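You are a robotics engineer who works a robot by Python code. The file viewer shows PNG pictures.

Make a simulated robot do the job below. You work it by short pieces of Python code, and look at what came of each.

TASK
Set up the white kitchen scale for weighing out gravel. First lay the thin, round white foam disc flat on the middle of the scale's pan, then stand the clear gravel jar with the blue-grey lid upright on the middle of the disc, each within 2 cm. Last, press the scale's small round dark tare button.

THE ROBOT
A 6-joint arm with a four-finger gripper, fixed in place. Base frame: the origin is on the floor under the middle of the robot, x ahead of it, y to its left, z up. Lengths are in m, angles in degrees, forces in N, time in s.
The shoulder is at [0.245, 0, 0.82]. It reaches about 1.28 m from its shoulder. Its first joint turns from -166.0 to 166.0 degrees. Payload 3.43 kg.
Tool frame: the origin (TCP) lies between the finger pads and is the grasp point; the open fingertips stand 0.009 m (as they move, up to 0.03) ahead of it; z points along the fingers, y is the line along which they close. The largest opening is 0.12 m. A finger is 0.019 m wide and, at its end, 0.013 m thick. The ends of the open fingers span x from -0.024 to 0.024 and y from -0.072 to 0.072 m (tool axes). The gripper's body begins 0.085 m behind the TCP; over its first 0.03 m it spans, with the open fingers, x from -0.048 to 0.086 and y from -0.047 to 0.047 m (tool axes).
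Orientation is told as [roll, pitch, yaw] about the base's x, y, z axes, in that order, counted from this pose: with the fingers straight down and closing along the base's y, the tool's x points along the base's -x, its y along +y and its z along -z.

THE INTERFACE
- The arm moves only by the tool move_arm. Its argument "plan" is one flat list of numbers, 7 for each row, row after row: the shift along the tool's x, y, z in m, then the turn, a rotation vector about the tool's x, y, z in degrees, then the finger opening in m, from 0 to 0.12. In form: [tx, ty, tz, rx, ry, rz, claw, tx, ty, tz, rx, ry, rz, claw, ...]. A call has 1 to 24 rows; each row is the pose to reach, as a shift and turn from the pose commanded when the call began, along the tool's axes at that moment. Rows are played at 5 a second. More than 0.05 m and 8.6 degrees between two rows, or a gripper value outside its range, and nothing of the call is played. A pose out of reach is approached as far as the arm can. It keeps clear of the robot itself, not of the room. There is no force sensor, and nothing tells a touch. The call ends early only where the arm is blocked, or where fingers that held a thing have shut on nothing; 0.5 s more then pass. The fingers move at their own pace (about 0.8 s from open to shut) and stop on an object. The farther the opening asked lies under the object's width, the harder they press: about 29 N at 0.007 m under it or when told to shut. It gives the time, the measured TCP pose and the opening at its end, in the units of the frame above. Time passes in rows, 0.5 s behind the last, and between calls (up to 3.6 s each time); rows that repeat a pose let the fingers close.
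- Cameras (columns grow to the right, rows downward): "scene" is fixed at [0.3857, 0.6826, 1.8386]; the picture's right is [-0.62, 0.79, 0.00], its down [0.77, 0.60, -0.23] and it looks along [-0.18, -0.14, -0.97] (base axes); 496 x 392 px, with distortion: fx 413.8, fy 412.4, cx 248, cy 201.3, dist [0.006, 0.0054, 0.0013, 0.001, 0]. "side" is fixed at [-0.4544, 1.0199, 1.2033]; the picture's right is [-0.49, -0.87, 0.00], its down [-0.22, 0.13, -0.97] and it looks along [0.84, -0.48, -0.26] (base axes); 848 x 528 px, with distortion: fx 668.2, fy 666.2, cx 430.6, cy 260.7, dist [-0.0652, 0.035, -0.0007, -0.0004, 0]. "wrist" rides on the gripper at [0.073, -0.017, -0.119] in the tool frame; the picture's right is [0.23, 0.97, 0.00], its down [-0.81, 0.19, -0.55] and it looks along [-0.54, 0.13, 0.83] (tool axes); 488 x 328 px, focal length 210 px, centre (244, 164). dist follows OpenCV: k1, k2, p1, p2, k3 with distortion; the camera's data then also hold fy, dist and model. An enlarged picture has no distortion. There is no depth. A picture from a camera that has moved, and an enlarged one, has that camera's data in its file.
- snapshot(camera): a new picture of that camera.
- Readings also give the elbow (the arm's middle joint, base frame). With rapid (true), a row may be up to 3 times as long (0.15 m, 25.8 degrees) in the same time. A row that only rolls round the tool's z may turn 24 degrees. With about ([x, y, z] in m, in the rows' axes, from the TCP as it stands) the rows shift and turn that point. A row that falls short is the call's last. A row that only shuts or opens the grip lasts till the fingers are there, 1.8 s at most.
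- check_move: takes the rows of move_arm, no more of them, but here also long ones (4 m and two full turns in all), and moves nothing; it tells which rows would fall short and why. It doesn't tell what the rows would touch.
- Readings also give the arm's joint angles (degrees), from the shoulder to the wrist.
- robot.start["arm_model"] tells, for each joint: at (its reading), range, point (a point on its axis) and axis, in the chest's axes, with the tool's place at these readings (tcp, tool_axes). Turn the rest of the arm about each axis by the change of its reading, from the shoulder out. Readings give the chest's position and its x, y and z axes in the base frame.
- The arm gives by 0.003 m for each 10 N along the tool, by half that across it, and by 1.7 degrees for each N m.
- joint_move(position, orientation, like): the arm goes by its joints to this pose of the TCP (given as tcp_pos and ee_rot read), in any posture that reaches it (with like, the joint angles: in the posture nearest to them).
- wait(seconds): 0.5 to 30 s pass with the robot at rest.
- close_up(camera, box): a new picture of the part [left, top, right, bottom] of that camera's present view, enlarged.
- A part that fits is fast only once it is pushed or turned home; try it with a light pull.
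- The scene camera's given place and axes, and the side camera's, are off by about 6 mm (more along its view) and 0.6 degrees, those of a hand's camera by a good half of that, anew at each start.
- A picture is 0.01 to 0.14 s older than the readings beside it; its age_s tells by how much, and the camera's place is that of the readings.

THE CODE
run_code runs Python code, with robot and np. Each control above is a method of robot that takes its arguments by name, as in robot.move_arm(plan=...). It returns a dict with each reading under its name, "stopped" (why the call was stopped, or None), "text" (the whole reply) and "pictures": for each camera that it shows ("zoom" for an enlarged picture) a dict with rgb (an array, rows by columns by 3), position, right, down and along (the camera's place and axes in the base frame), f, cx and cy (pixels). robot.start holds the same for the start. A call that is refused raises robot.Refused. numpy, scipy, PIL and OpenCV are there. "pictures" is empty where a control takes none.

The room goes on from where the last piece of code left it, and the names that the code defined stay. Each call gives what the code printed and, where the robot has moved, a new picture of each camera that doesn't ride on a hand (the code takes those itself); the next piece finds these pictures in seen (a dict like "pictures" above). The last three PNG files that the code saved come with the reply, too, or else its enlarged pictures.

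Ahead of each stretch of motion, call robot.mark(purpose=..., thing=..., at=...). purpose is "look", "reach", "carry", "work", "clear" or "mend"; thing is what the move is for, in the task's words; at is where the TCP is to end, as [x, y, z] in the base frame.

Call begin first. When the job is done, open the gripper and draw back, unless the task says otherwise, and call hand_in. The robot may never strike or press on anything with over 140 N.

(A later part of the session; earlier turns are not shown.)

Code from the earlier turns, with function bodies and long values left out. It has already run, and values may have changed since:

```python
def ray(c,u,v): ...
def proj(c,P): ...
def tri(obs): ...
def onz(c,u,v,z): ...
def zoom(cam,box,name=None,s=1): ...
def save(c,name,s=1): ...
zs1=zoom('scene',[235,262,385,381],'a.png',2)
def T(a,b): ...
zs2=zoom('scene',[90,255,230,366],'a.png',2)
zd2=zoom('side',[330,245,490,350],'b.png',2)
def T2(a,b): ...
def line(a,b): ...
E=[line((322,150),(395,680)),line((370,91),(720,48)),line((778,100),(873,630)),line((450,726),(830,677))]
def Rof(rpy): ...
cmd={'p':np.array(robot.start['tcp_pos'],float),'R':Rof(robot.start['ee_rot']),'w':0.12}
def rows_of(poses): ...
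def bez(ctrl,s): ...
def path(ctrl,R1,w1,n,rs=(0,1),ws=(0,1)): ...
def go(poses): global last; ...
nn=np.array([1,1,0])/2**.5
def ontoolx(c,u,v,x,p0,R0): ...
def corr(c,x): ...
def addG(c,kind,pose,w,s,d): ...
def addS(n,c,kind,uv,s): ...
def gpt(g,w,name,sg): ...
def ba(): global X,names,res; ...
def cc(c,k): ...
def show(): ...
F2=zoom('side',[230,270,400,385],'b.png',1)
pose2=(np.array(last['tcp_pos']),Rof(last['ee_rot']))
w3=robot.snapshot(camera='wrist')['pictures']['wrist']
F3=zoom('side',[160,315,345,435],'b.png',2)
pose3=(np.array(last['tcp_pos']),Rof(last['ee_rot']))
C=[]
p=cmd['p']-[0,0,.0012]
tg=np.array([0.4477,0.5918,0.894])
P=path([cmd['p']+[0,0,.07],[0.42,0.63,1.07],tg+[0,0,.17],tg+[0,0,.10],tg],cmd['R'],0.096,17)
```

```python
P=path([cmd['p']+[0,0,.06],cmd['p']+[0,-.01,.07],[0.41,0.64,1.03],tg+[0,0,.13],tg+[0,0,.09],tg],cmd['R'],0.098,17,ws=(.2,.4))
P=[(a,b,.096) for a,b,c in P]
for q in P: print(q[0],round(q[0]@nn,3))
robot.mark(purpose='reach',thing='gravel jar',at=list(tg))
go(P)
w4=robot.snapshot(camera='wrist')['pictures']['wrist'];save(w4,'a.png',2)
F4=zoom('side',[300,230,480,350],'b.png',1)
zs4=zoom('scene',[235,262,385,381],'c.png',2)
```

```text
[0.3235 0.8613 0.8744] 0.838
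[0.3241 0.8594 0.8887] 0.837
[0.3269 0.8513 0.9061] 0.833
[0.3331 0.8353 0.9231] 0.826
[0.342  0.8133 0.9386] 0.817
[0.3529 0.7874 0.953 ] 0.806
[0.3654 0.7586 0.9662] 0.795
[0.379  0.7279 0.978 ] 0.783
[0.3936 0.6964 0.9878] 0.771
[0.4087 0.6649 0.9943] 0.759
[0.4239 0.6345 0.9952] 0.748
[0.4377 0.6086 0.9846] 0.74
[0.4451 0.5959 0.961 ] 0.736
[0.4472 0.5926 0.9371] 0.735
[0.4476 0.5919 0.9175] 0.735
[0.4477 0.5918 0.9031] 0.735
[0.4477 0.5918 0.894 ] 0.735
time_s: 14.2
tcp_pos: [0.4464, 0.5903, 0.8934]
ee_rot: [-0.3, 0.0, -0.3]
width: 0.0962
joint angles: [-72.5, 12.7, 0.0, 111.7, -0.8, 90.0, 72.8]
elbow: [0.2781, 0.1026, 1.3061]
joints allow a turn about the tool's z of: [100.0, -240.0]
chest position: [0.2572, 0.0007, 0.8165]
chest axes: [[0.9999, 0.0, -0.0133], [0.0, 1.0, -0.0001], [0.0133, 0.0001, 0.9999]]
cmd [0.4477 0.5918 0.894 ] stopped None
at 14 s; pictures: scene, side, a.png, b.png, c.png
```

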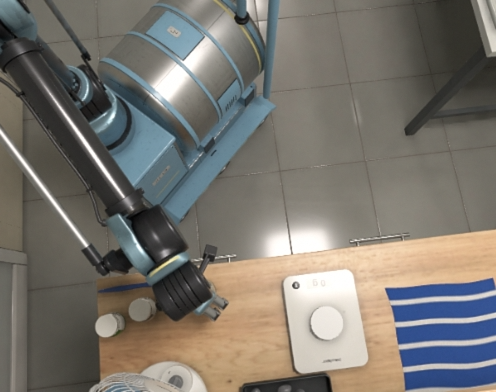

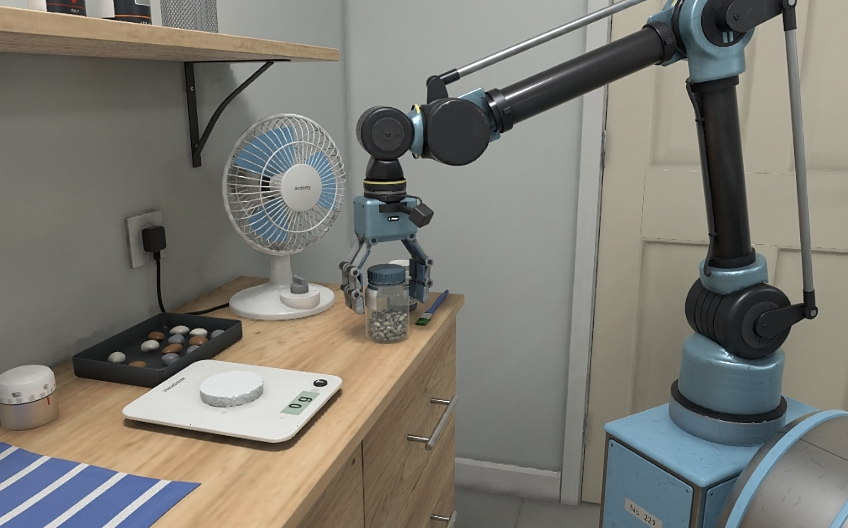

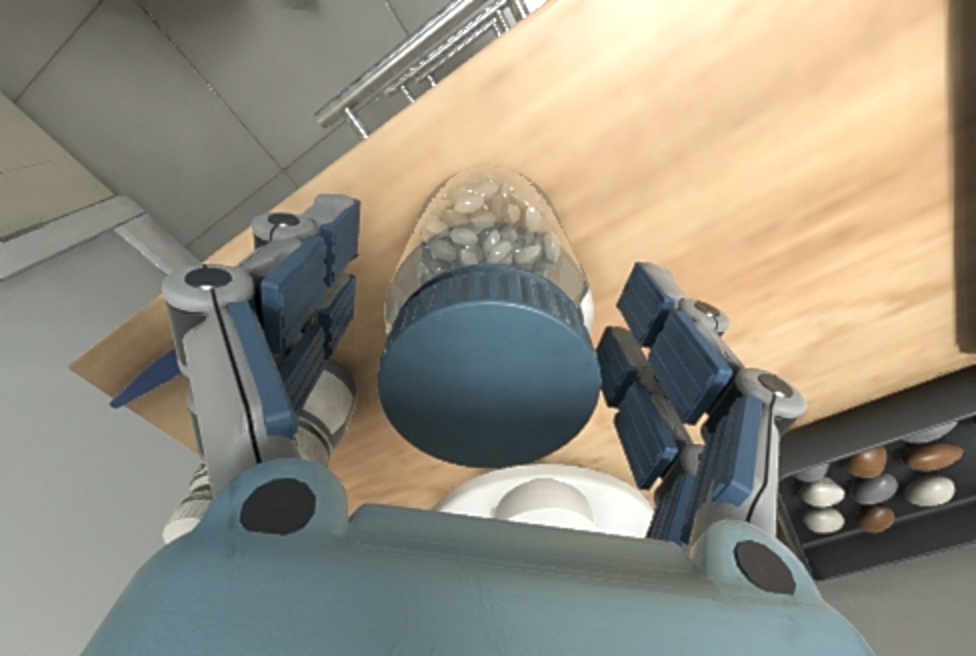

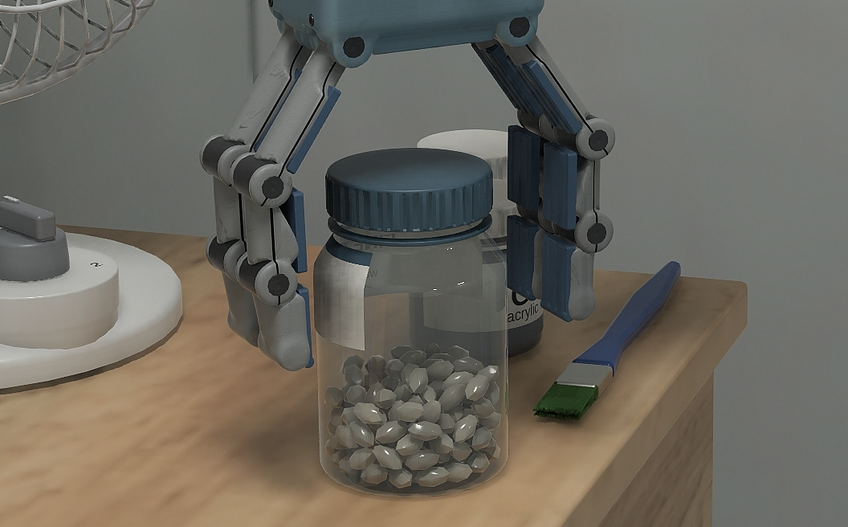

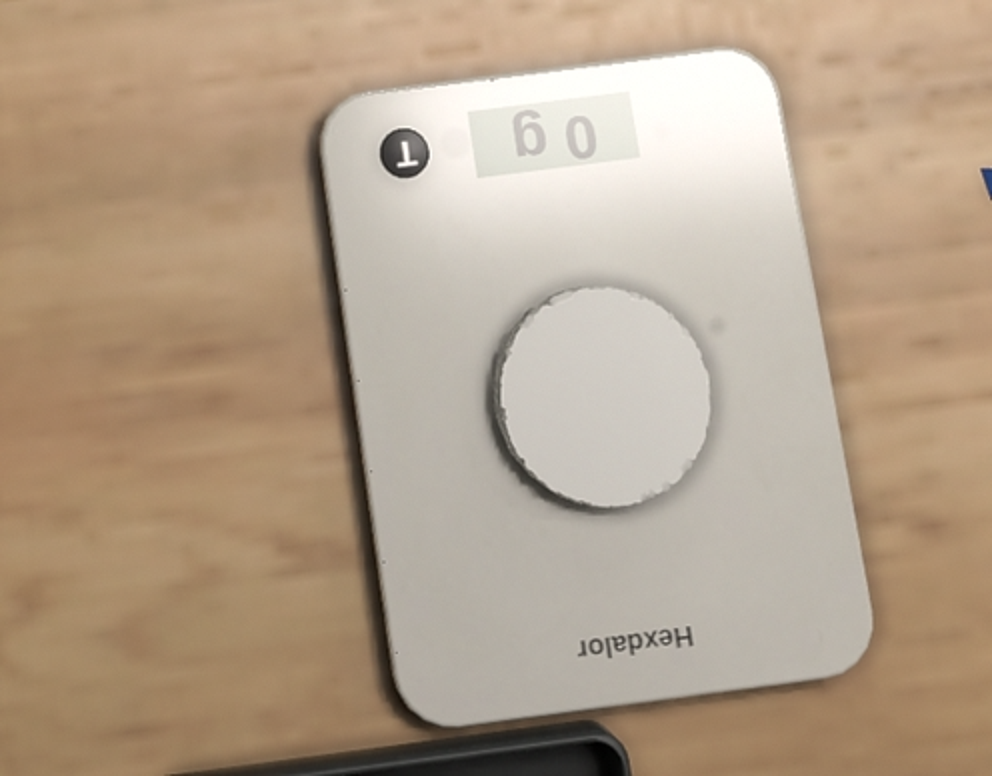

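```python
D=onz(cc(zs4,'scene'),605/2,397/2,.8514);print('disc',D,D-np.mean(C,0))
def circ(pts):
    pts=np.array(pts)[:,:2];A=np.c_[2*pts,np.ones(len(pts))];s=np.linalg.lstsq(A,(pts**2).sum(1),rcond=None)[0];return s[:2],np.sqrt(s[2]+s[:2]@s[:2])
print('lid',circ([onz(cc(w4,'wrist'),u/2,v/2,.929) for u,v in [(379,382),(600,385),(490,300),(490,467)]]))
robot.mark(purpose='reach',thing='gravel jar',at=list(cmd['p']))
go([(cmd['p'],cmd['R'],.059)])
assert .062<last['width']<.072
tg=np.array([D[0]+.0012,D[1]+.0015,.894+.0322])
P=path([cmd['p']+[0,0,.06],cmd['p']+[-.01,.02,.07],tg+[.01,-.02,.04],tg+[0,0,.035],tg],cmd['R'],0.059,18)
for q in P: print(q[0],round(q[0]@nn,3))
robot.mark(purpose='carry',thing='gravel jar',at=list(tg))
go(P)
w5=robot.snapshot(camera='wrist')['pictures']['wrist'];save(w5,'a.png',2)
F5=zoom('side',[110,270,370,435],'b.png',2)
```

```text
disc [0.3219 0.8607 0.8514] [0.0033 0.0051 0.0164]
lid (array([0.4457, 0.59  ]), np.float64(0.028249267111137847))
time_s: 15.3
tcp_pos: [0.4469, 0.5906, 0.8939]
ee_rot: [-0.3, 0.0, -0.3]
width: 0.0656
joint angles: [-72.5, 12.7, 0.0, 111.7, -0.8, 90.0, 72.8]
elbow: [0.2781, 0.1026, 1.3061]
joints allow a turn about the tool's z of: [100.0, -240.0]
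chest position: [0.2571, 0.0006, 0.8166]
chest axes: [[0.9999, 0.0, -0.0132], [0.0, 1.0, 0.0], [0.0132, 0.0, 0.9999]]
cmd [0.4477 0.5918 0.894 ] stopped None
[0.4476 0.5919 0.9008] 0.735
[0.4471 0.5931 0.9113] 0.736
[0.4448 0.598  0.9245] 0.737
[0.4393 0.6097 0.9365] 0.742
[0.4314 0.6269 0.9449] 0.748
[0.4219 0.6474 0.9507] 0.756
[0.4115 0.6701 0.9546] 0.765
[0.4004 0.6942 0.9573] 0.774
[0.3891 0.719  0.959 ] 0.784
[0.3777 0.7438 0.9598] 0.793
[0.3666 0.768  0.9597] 0.802
[0.356  0.791  0.9589] 0.811
[0.3463 0.8121 0.9571] 0.819
[0.3377 0.8308 0.9543] 0.826
[0.3305 0.8464 0.9497] 0.832
[0.3254 0.8574 0.9423] 0.836
[0.3233 0.8617 0.9329] 0.838
[0.3231 0.8622 0.9262] 0.838
time_s: 19.3
tcp_pos: [0.3221, 0.8594, 0.9255]
ee_rot: [-0.1, 0.1, -0.3]
width: 0.0656
joint angles: [-85.9, 40.2, 0.0, 93.5, -0.7, 90.1, 86.2]
elbow: [0.2664, 0.3222, 1.1993]
joints allow a turn about the tool's z of: [80.0, -250.0]
chest position: [0.2571, 0.0007, 0.8166]
chest axes: [[0.9999, 0.0, -0.0132], [0.0, 1.0, -0.0001], [0.0132, 0.0001, 0.9999]]
cmd [0.3231 0.8622 0.9262] stopped None
at 19 s; pictures: scene, side, a.png, b.png
```

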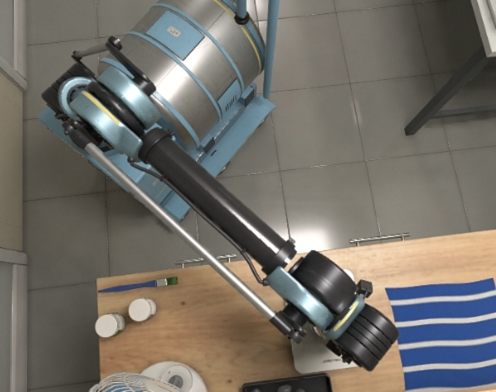

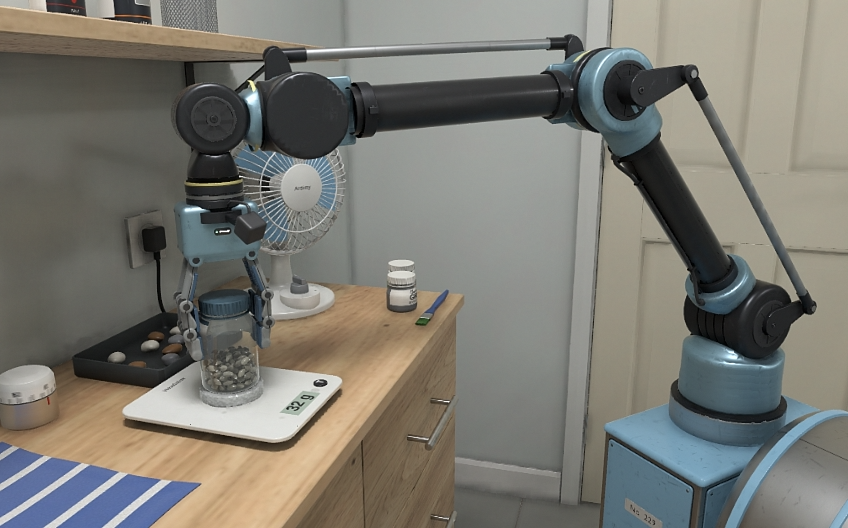

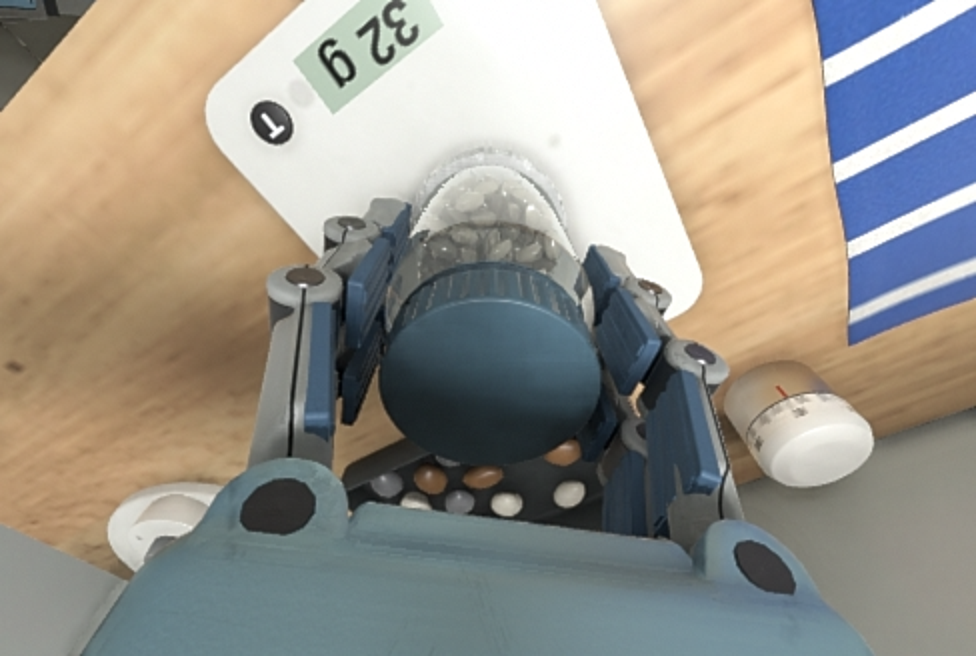

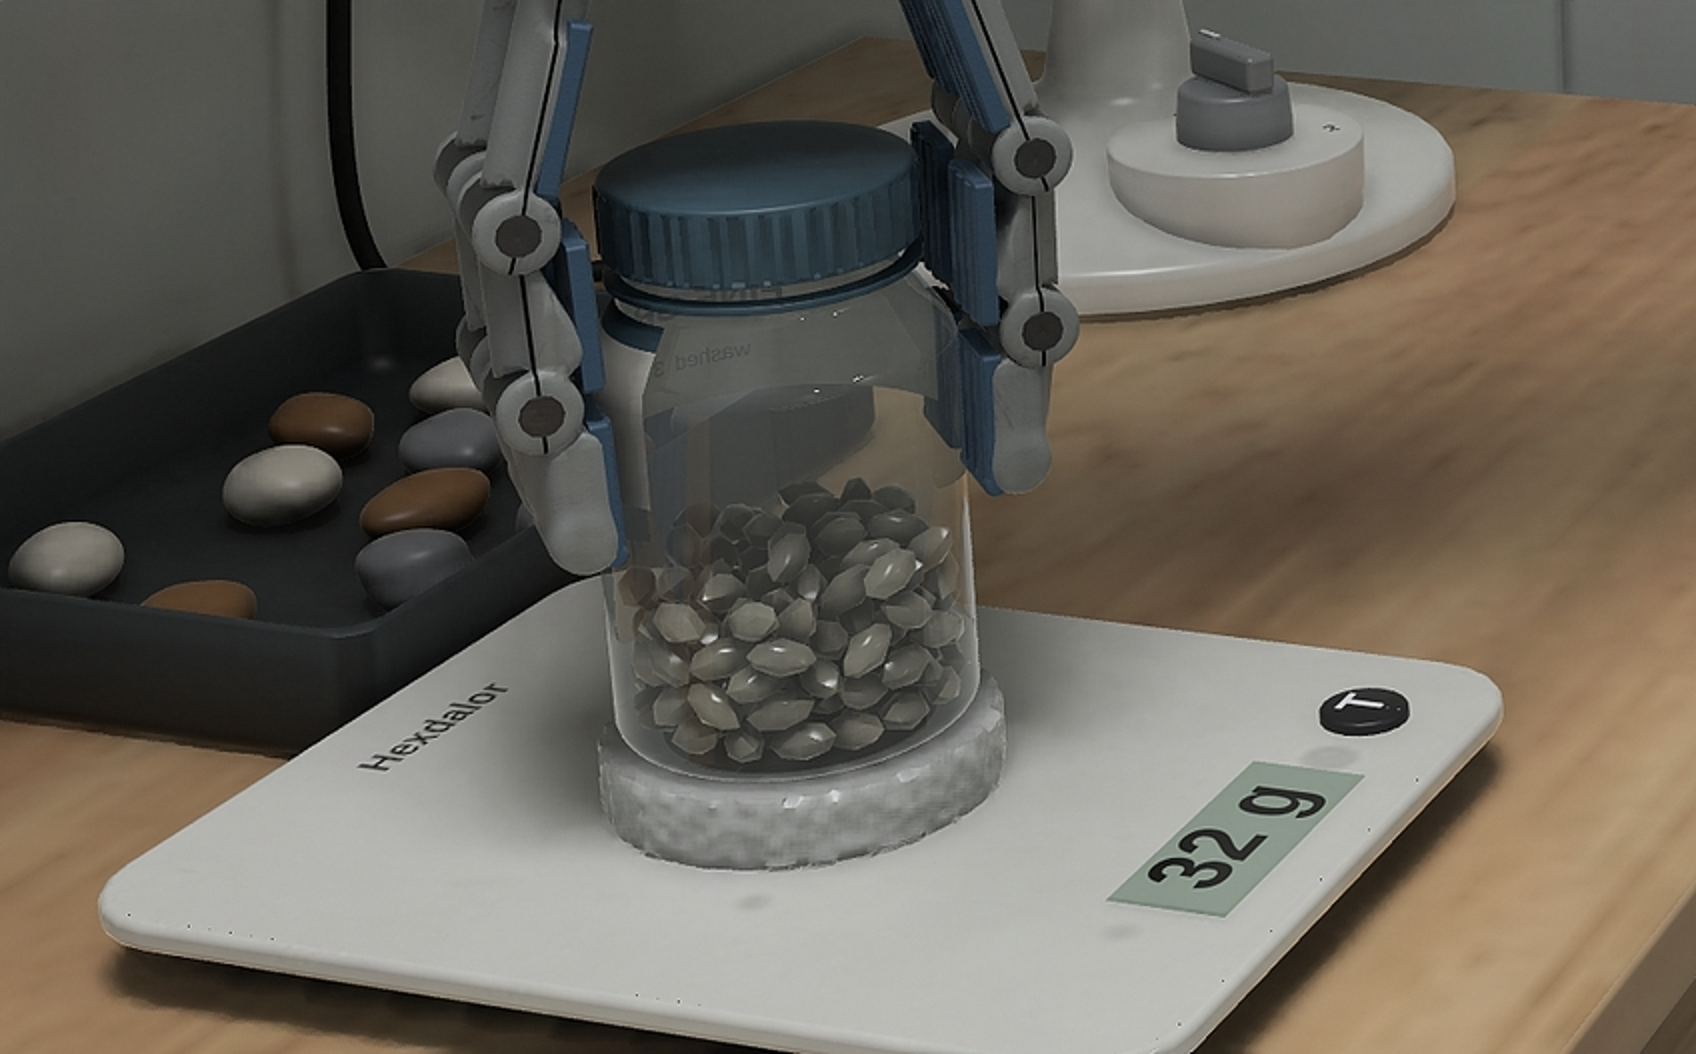

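```python
Rb=Rof([10,-15,0]);tipT=np.array([.018,-.006,.027])
B=np.array([0.2968,0.7559,0.840]);off=np.array([.001,.001,.0003])
hov=B+[0,0,.015]-Rb@tipT+off
def hand_pts(w):
    tz=gpt(X[18:28],w,'tip',1)[2];o=[]
    for x in np.linspace(-.025,.025,6):
        for sg in (1,-1):
            for z in np.linspace(tz-.075,tz,9):
                for y in (0,.011,.022 if z<tz-.02 else .014): o.append([x,sg*(w/2+y),z])
    for x in np.linspace(-.048,.086,7):
        for y in np.linspace(-.047,.047,5):
            for z in (-.083,-.12): o.append([x,y,z])
    return np.array(o)
def clear(p,R,w):
    Q=hand_pts(w)@R.T+p-off
    dr=np.maximum(np.linalg.norm(Q[:,:2]-[.3215,.860],axis=1)-.034,0);dz=np.maximum(Q[:,2]-.963,0)
    return np.hypot(dr,dz).min(),Q[:,2].min()
sw=cmd['w'];cmd['w']=.096
P=path([cmd['p']+[-.07,0,.01],cmd['p']+[-.105,-.005,.025],hov+[-.06,0,.05],hov+[0,0,.035],hov],Rb,0.0,16,rs=(.3,.9),ws=(.35,.8))
cmd['w']=sw
for q in P: print(q[0],round(q[2],3),np.round(clear(*q),3))
print(robot.check_move(plan=rows_of(P))['text'])
```

```text
[0.3184 0.8621 0.9269] 0.096 [0.013 0.906]
[0.3107 0.8621 0.9281] 0.096 [0.013 0.908]
[0.3003 0.8616 0.9299] 0.096 [0.013 0.909]
[0.2875 0.8603 0.9322] 0.096 [0.014 0.912]
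[0.273  0.8568 0.9351] 0.096 [0.016 0.915]
[0.2589 0.8482 0.938 ] 0.096 [0.018 0.917]
[0.2507 0.8326 0.9392] 0.083 [0.014 0.912]
[0.2515 0.8141 0.9378] 0.064 [0.01  0.905]
[0.2581 0.7971 0.9343] 0.045 [0.01  0.899]
[0.2679 0.7829 0.9293] 0.027 [0.019 0.894]
[0.279  0.7719 0.923 ] 0.01 [0.032 0.889]
[0.2899 0.7644 0.9155] 0.0 [0.042 0.882]
[0.2991 0.7602 0.9072] 0.0 [0.046 0.873]
[0.305  0.7585 0.8987] 0.0 [0.047 0.865]
[0.3076 0.7581 0.8914] 0.0 [0.044 0.858]
[0.308  0.7581 0.8866] 0.0 [0.042 0.853]
every row is in reach
at 19 s; pictures: scene, side
```

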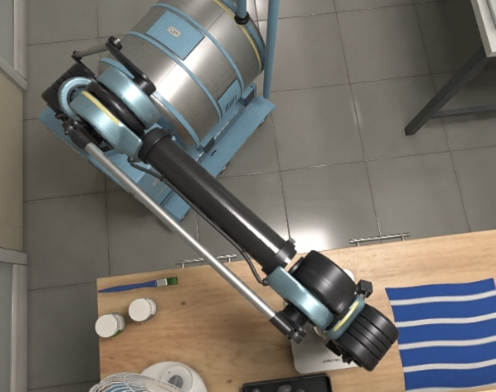

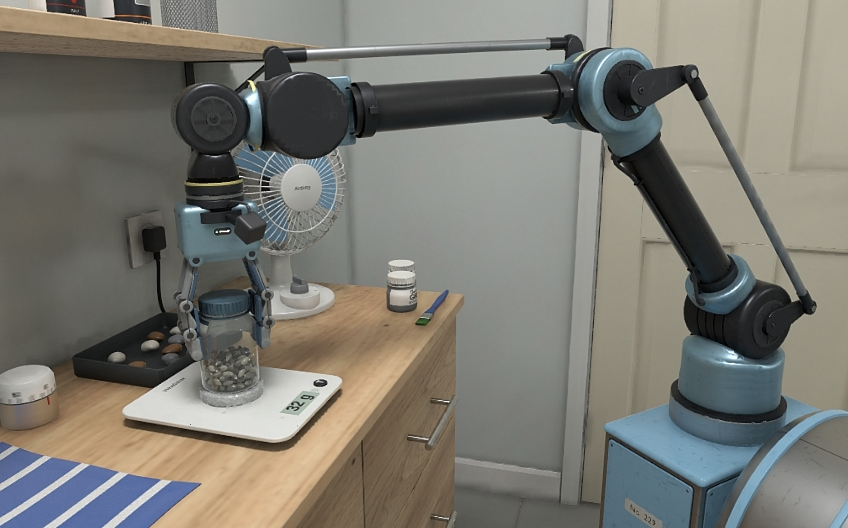

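```python
sw=cmd['w'];cmd['w']=.10
P=path([cmd['p']+[-.085,0,.01],cmd['p']+[-.125,-.005,.025],hov+[-.075,-.005,.05],hov+[0,0,.035],hov],Rb,0.0,16,rs=(.35,.9),ws=(.35,.8))
cmd['w']=sw
cl=[min(clear(*q)[0],clear(q[0],q[1],P[max(i-2,0)][2])[0]) for i,q in enumerate(P)];print(np.round(cl,3))
assert min(cl)>.012
robot.mark(purpose='clear',thing='gravel jar',at=list(cmd['p']))
go([(cmd['p'],cmd['R'],.10)])
assert last['width']>.095
robot.mark(purpose='reach',thing='tare button',at=list(hov))
go(P)
pose6=(np.array(last['tcp_pos']),Rof(last['ee_rot']))
w6=zoom('wrist',[180,60,320,154],'a.png',2)
F6=zoom('side',[245,325,390,416],'b.png',2)
```

```text
[0.015 0.015 0.015 0.018 0.022 0.028 0.028 0.025 0.017 0.013 0.019 0.029
 0.041 0.047 0.044 0.042]
time_s: 20.1
tcp_pos: [0.3218, 0.8596, 0.926]
ee_rot: [-0.2, 0.2, -0.3]
width: 0.1
joint angles: [-85.9, 40.2, 0.0, 93.4, -0.6, 90.1, 86.2]
elbow: [0.2664, 0.3222, 1.1993]
joints allow a turn about the tool's z of: [80.0, -250.0]
chest position: [0.2571, 0.0007, 0.8166]
chest axes: [[0.9999, 0.0, -0.0132], [0.0, 1.0, -0.0001], [0.0132, 0.0001, 0.9999]]
cmd [0.3231 0.8622 0.9262] stopped None
time_s: 23.9
tcp_pos: [0.3071, 0.7567, 0.8861]
ee_rot: [9.9, -14.6, -0.2]
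width: 0.0
joint angles: [-91.1, 23.8, 0.0, 110.4, -15.6, 80.4, 91.3]
elbow: [0.2414, 0.1992, 1.2748]
joints allow a turn about the tool's z of: [80.0, -260.0]
chest position: [0.2571, 0.0007, 0.8166]
chest axes: [[0.9999, 0.0, -0.0132], [0.0, 1.0, -0.0001], [0.0132, 0.0001, 0.9999]]
cmd [0.308  0.7581 0.8866] stopped None
at 24 s; pictures: scene, side, a.png, b.png
```

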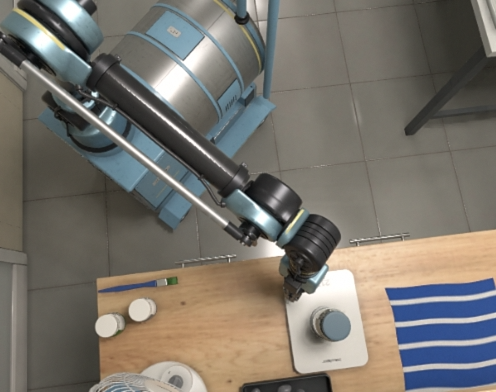

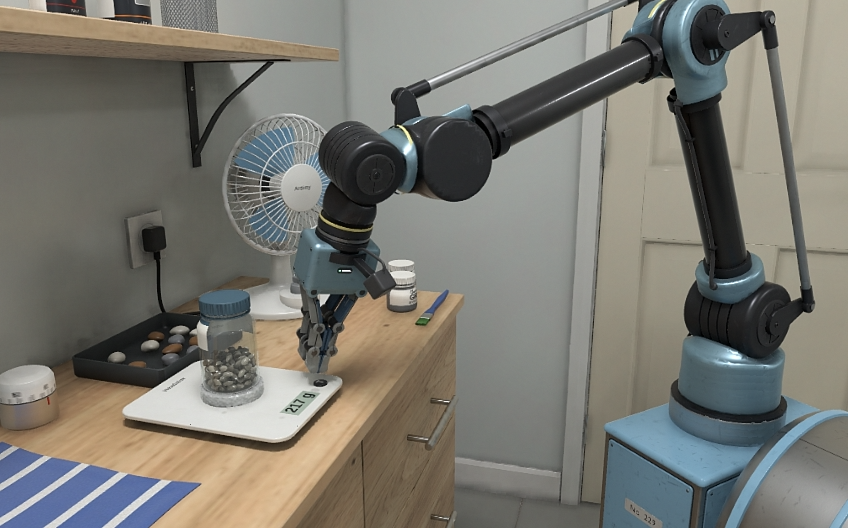

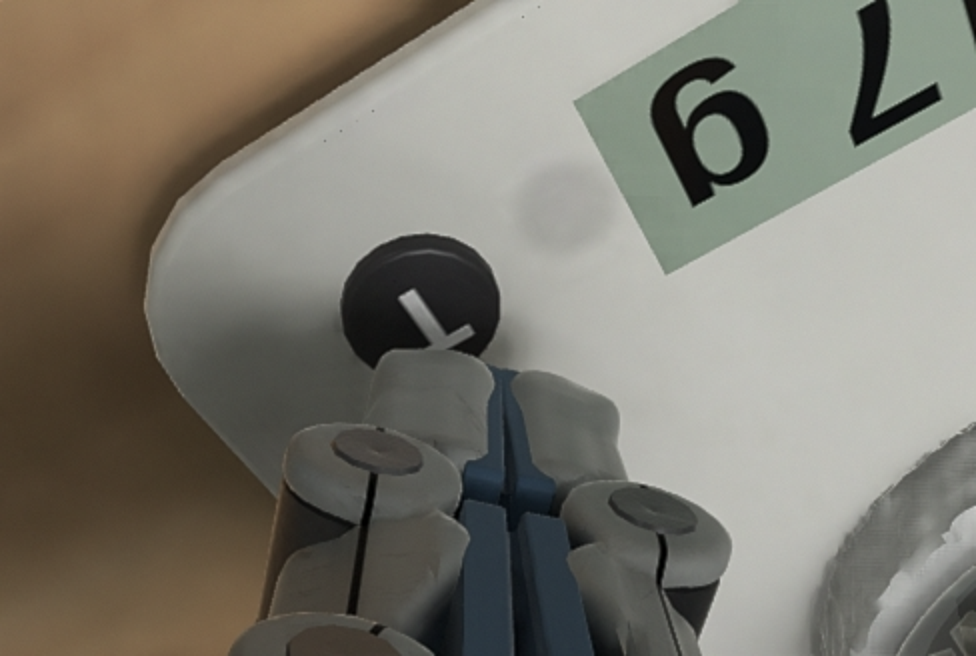

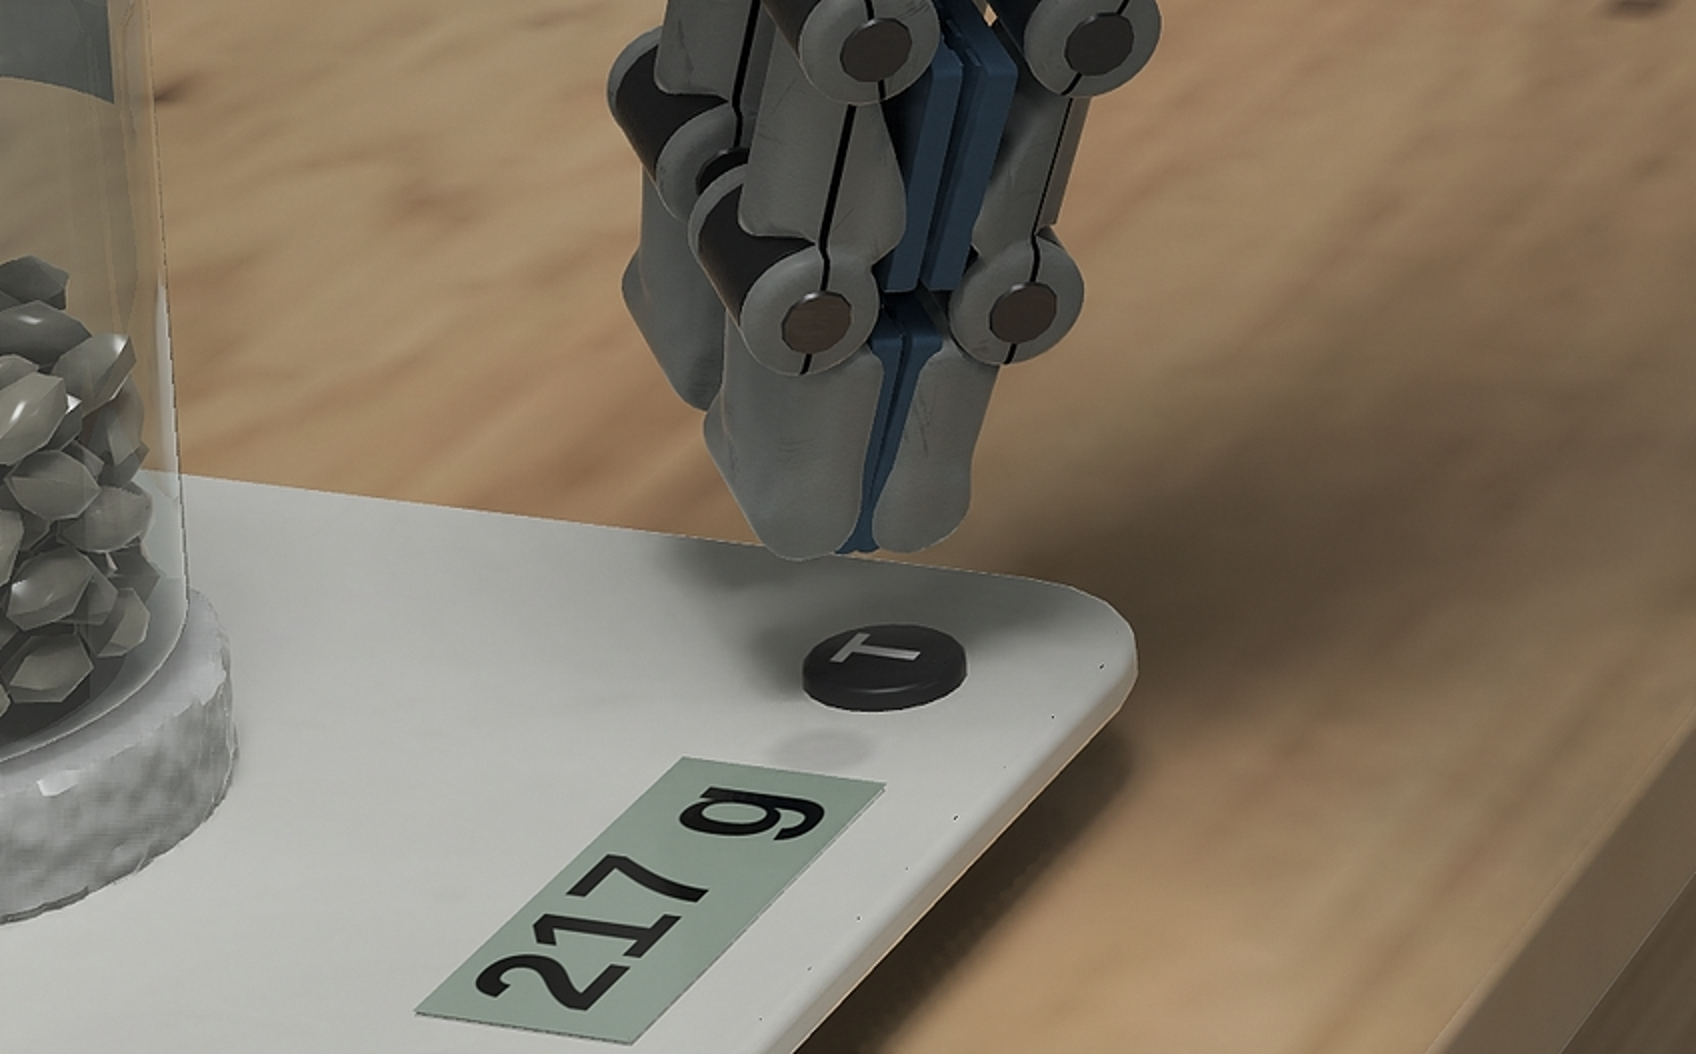

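```python
def T6(a,b): return tri([(cc(w6,'wrist'),a[0]/2,a[1]/2),(cc(F6,'side'),b[0]/2,b[1]/2)])
for k,(a,b) in {'btn':((420,320),(884,658)),'Tfoot':((406,293),(919,656)),'d1':((573,101),(886,784)),'d2':((666,275),(683,757)),'padtip':((503,369),(860,551)),'kn2-':((378,449),(1022,312)),'kn2+':((652,509),(816,321))}.items():
    p,e=T6(a,b);print(k,p,e,pose6[1].T@(p-pose6[0]))
print(pose6[0]+pose6[1]@[.021,-.007,.027],proj(cc(F6,'side'),pose6[0]+pose6[1]@[.021,-.007,.027])*2)
```

```text
btn [0.2968 0.7555 0.8392] [0.0003, 0.0003] [ 0.0218 -0.0085  0.0419]
Tfoot [0.293  0.7529 0.8405] [0.0003, 0.0003] [ 0.0252 -0.0108  0.0393]
d1 [0.2704 0.7648 0.8375] [0.0004, 0.0004] [0.0478 0.0014 0.0386]
d2 [0.2873 0.7817 0.8374] [0.0005, 0.0005] [0.0315 0.0173 0.0458]
padtip [0.2897 0.7604 0.8561] [0.0, 0.0] [ 0.0245 -0.0007  0.0249]
kn2- [0.281  0.7435 0.8833] [0.0005, 0.0005] [ 0.026  -0.0124 -0.0061]
kn2+ [0.2806 0.7666 0.887 ] [0.0006, 0.0006] [ 0.0255  0.011  -0.0057]
[0.2938 0.7545 0.8539] [[899.3694 544.2446]]
at 24 s; pictures: none, as the robot has not moved
```

```python
tg=cmd['p']+[.002,.0008,-.018]
robot.mark(purpose='work',thing='tare button',at=list(tg))
go(path([cmd['p']+[.002,.0008,-.004],tg],Rb,0.0,4))
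w7=zoom('wrist',[180,60,320,154],'a.png',2)
F7=zoom('side',[245,325,390,416],'b.png',2)
```

```text
time_s: 25.1
tcp_pos: [0.3083, 0.758, 0.8706]
ee_rot: [9.8, -14.5, -0.2]
width: 0.0
joint angles: [-90.9, 24.6, 0.0, 112.3, -15.5, 80.5, 91.0]
elbow: [0.2428, 0.2081, 1.272]
joints allow a turn about the tool's z of: [80.0, -260.0]
chest position: [0.257, 0.0005, 0.8166]
chest axes: [[0.9999, 0.0, -0.0131], [0.0, 1.0, 0.0002], [0.0131, -0.0002, 0.9999]]
cmd [0.31   0.7589 0.8686] stopped None
at 25 s; pictures: scene, side, a.png, b.png
```

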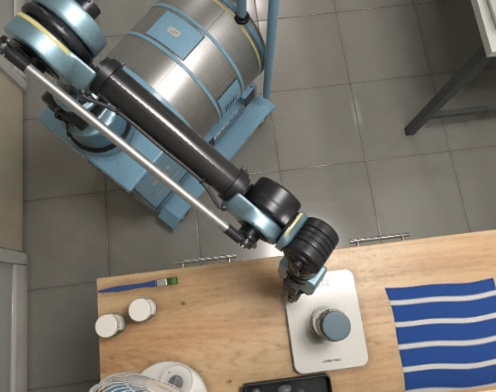

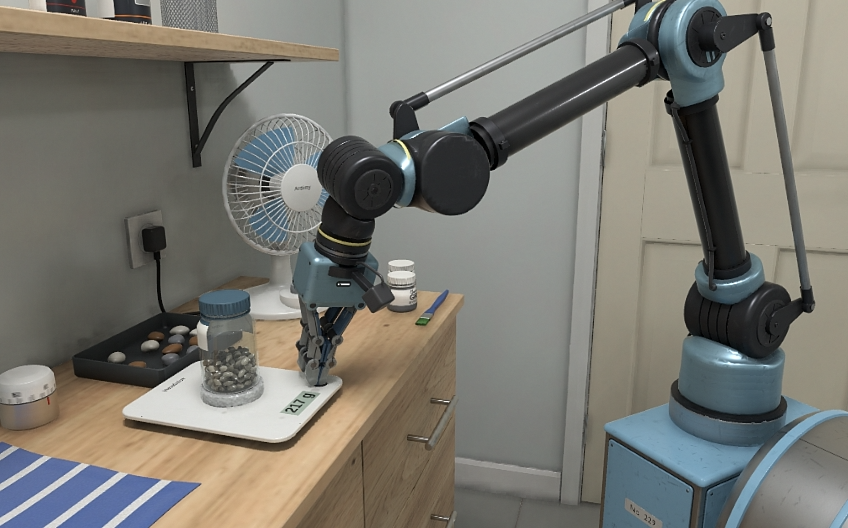

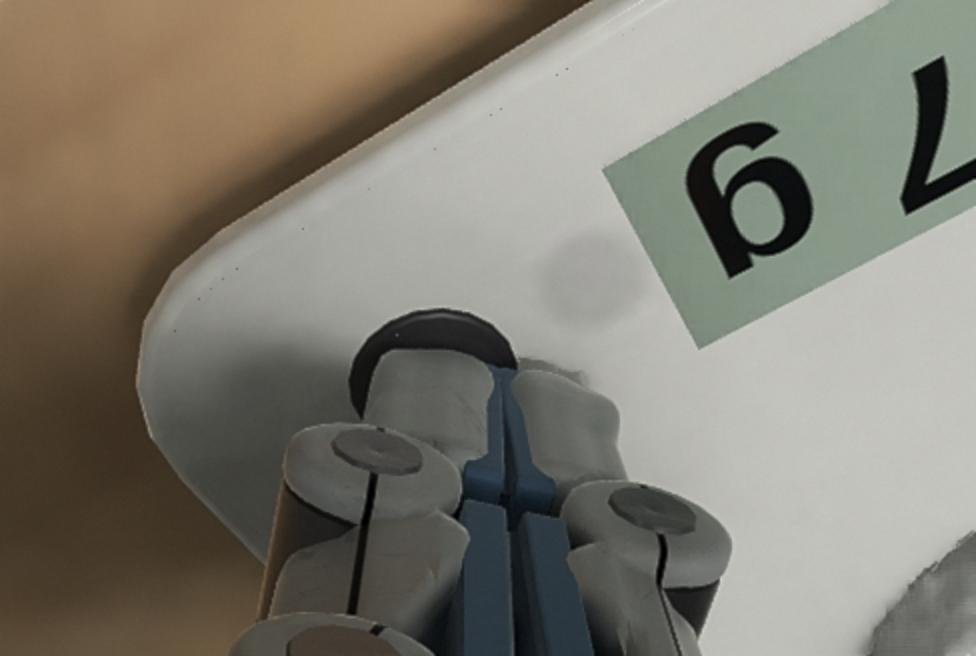

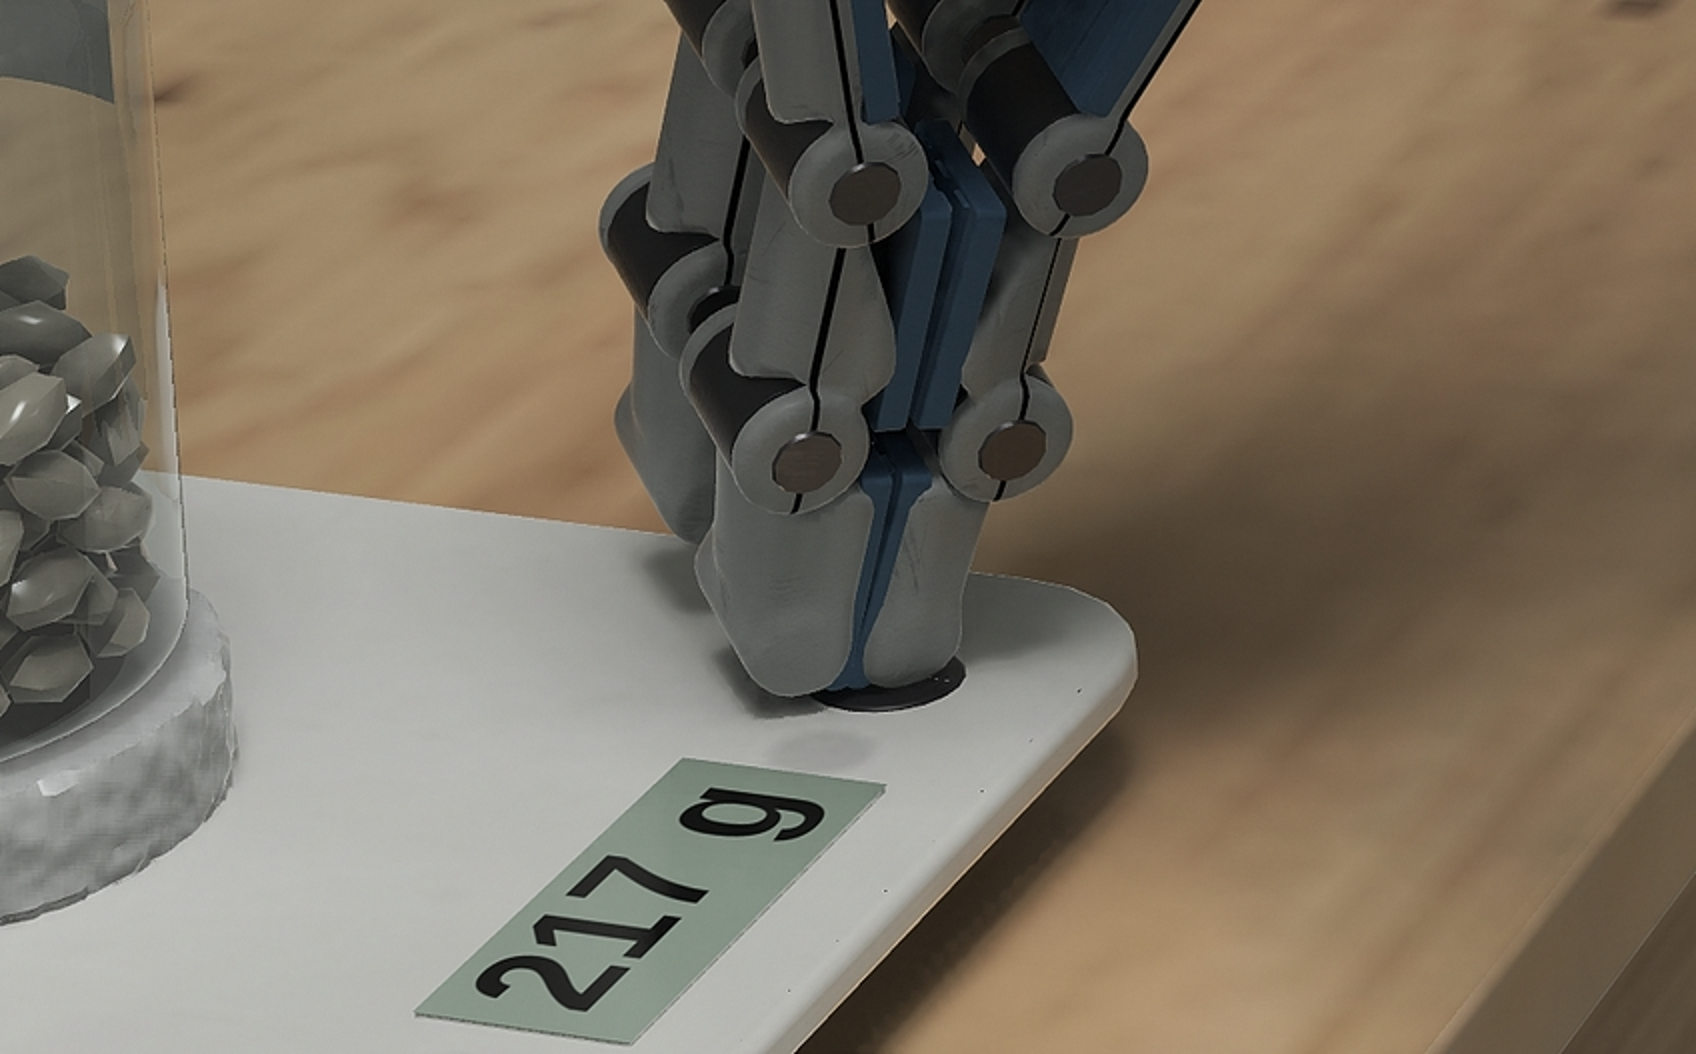

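```python
tg=cmd['p']+[-.004,-.004,.03]
robot.mark(purpose='clear',thing='tare button',at=list(tg))
go(path([cmd['p']+[0,0,.018],tg],Rb,0.0,3))
F8=zoom('side',[110,270,370,435],'b.png',1)
```

```text
time_s: 26.1
tcp_pos: [0.3058, 0.7544, 0.8991]
ee_rot: [9.9, -14.6, -0.3]
width: 0.0
joint angles: [-91.3, 23.1, 0.0, 109.1, -15.6, 80.5, 91.5]
elbow: [0.2404, 0.194, 1.2776]
joints allow a turn about the tool's z of: [80.0, -260.0]
chest position: [0.2571, 0.0007, 0.8166]
chest axes: [[0.9999, 0.0, -0.0132], [0.0, 1.0, -0.0001], [0.0132, 0.0001, 0.9999]]
cmd [0.306  0.7549 0.8986] stopped None
at 26 s; pictures: scene, side, b.png
```

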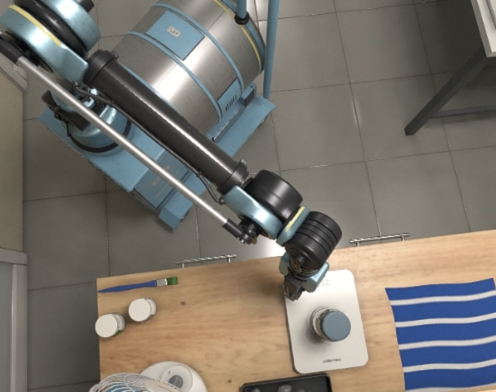

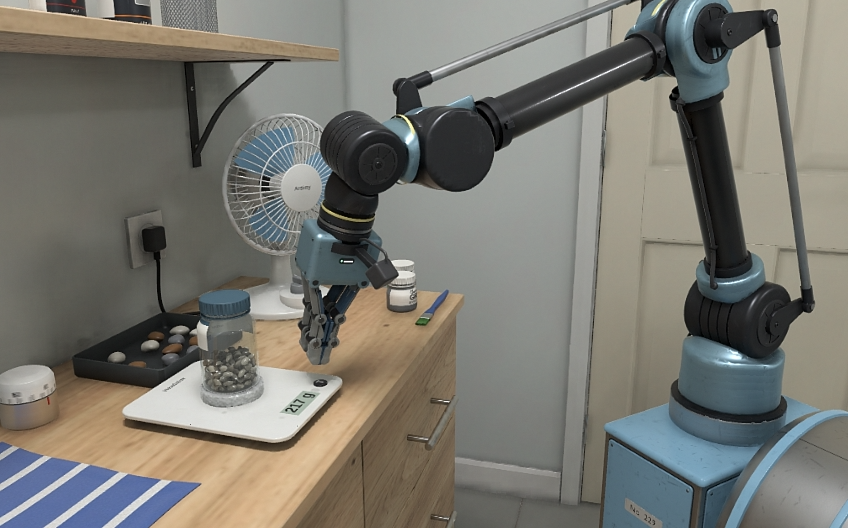

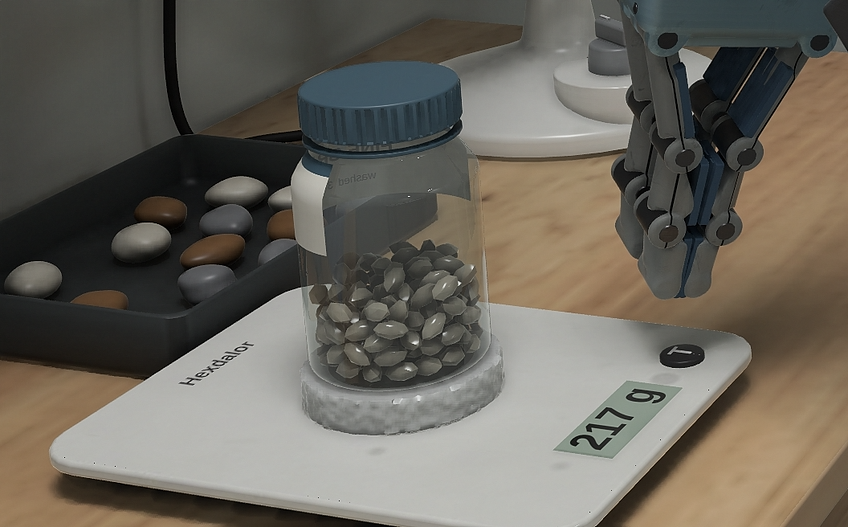

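```python
print(robot.wait(seconds=1.5)['time_s'])
F8=zoom('side',[110,270,370,435],'b.png',1)
```

```text
27.6
at 28 s; pictures: scene, side, b.png
```

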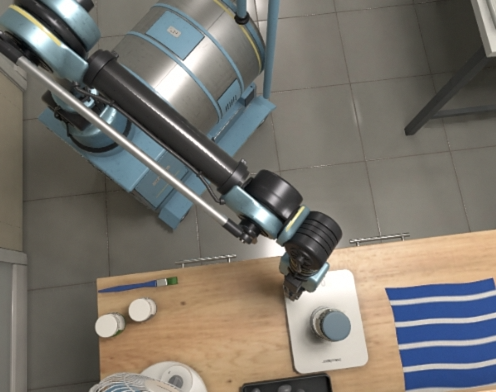

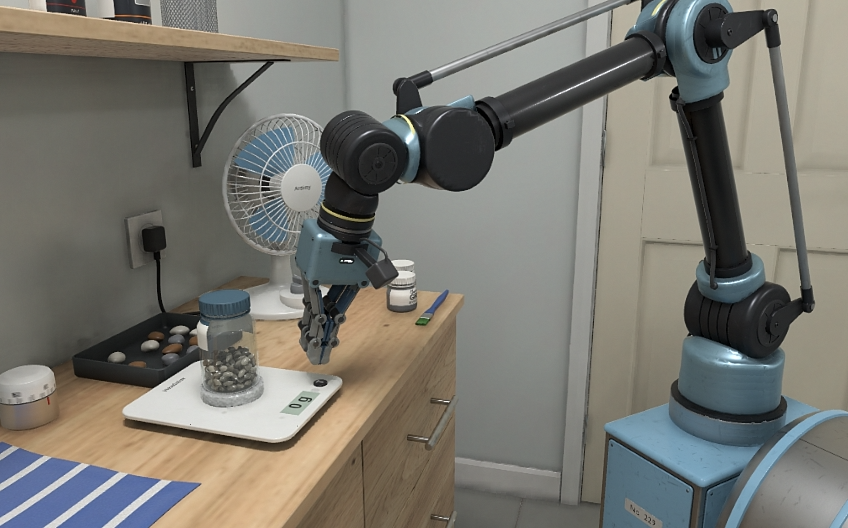

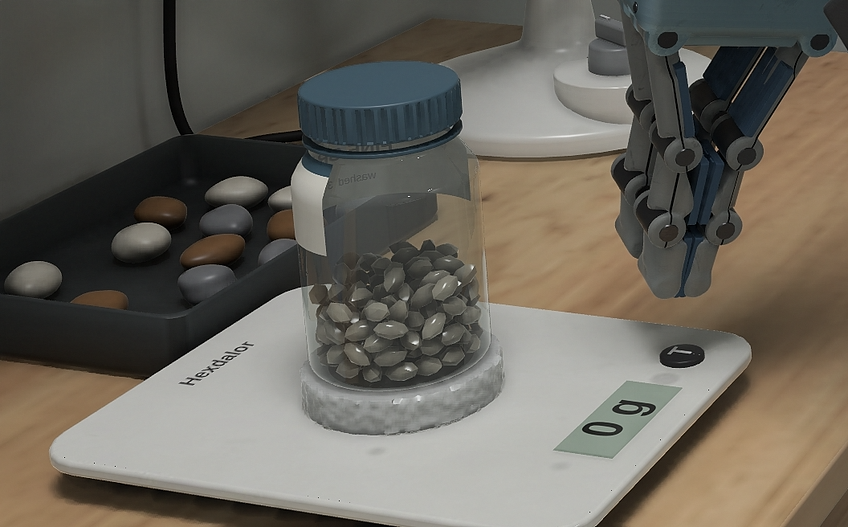

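```python
tg=np.array([0.25,0.64,1.02])
P=path([cmd['p']+[-.015,-.03,.06],tg],Rb,0.12,8,ws=(.15,1))
print(np.round([clear(*q)[0] for q in P],3))
robot.mark(purpose='clear',thing='kitchen scale',at=list(tg))
go(P)
zs9=zoom('scene',[235,262,385,381],'a.png',2)
F9=zoom('side',[110,270,370,435],'b.png',1)
print(proj(cc(zs9,'scene'),[D[0],D[1],.962])*2,proj(cc(F9,'side'),[[D[0],D[1],.962],D]))
```

```text
[0.056 0.064 0.07  0.08  0.093 0.111 0.128 0.138]
time_s: 29.6
tcp_pos: [0.2474, 0.6385, 1.0193]
ee_rot: [10.2, -14.8, -0.2]
width: 0.12
joint angles: [-97.2, 7.2, 0.0, 97.9, -16.9, 81.9, 97.3]
elbow: [0.2365, 0.0615, 1.3124]
joints allow a turn about the tool's z of: [70.0, -260.0]
chest position: [0.2571, 0.0007, 0.8166]
chest axes: [[0.9999, 0.0, -0.0132], [0.0, 1.0, -0.0001], [0.0132, 0.0001, 0.9999]]
cmd [0.25 0.64 1.02] stopped None
[[669.7623 419.3187]] [[376.9931  84.5932]
 [400.1586 357.2862]]
at 30 s; pictures: scene, side, a.png, b.png
```

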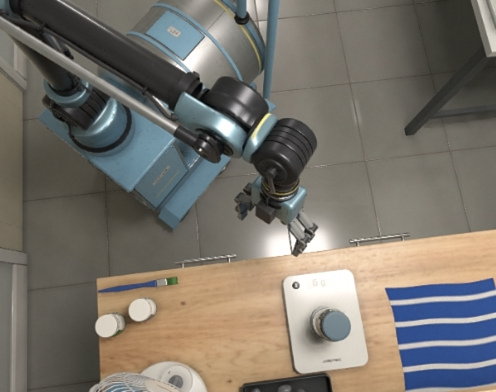

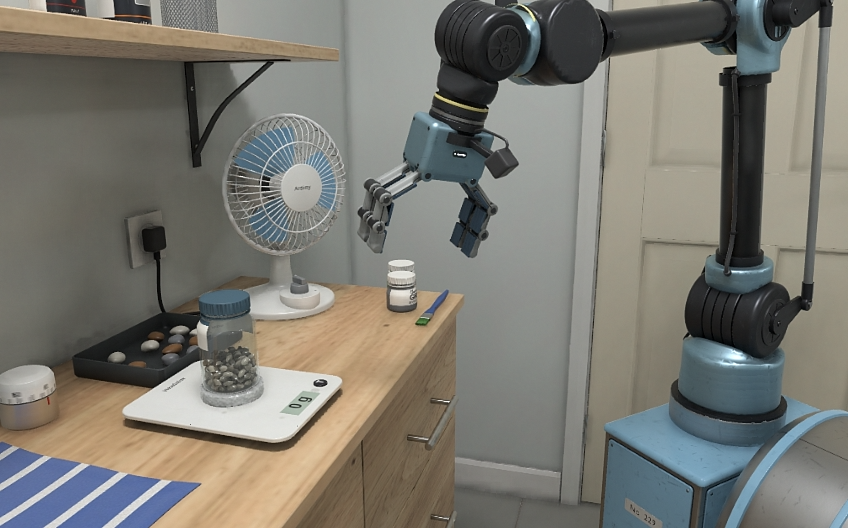

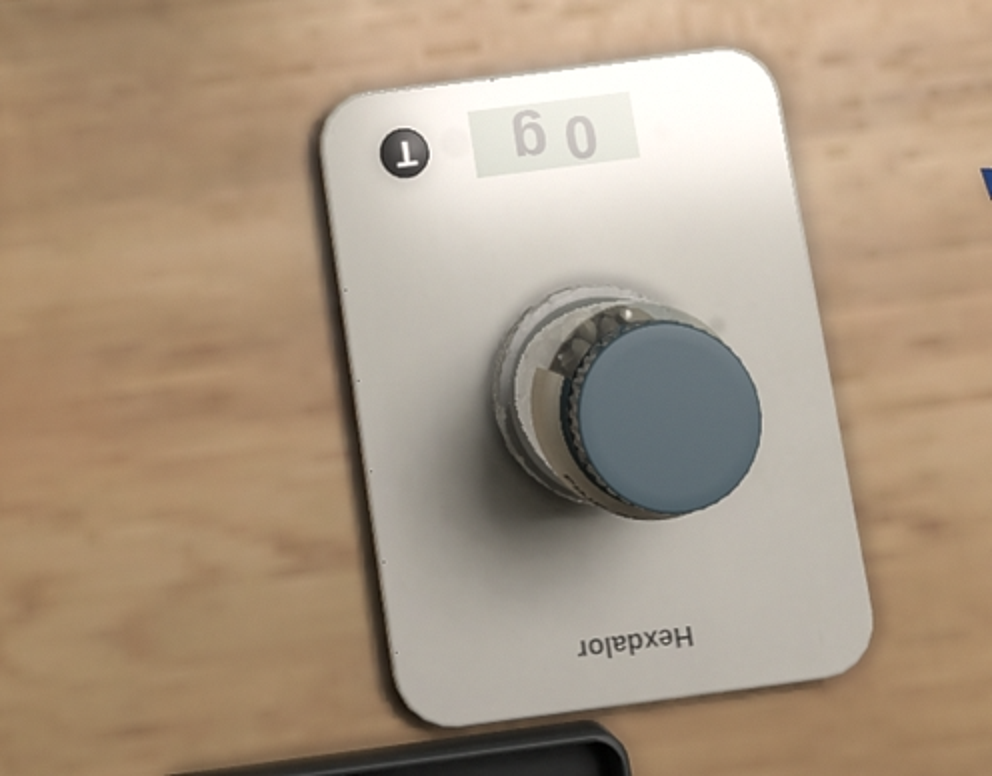

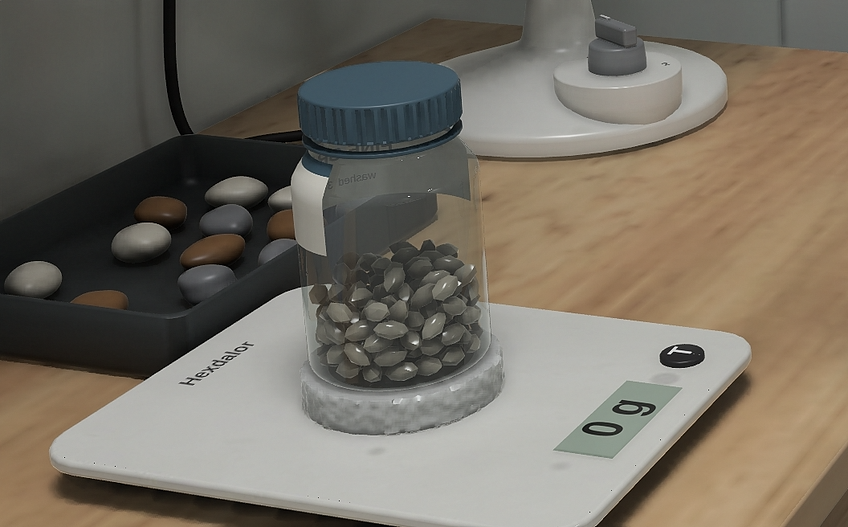

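Request:
hand_in()

```text
Handed in.
```

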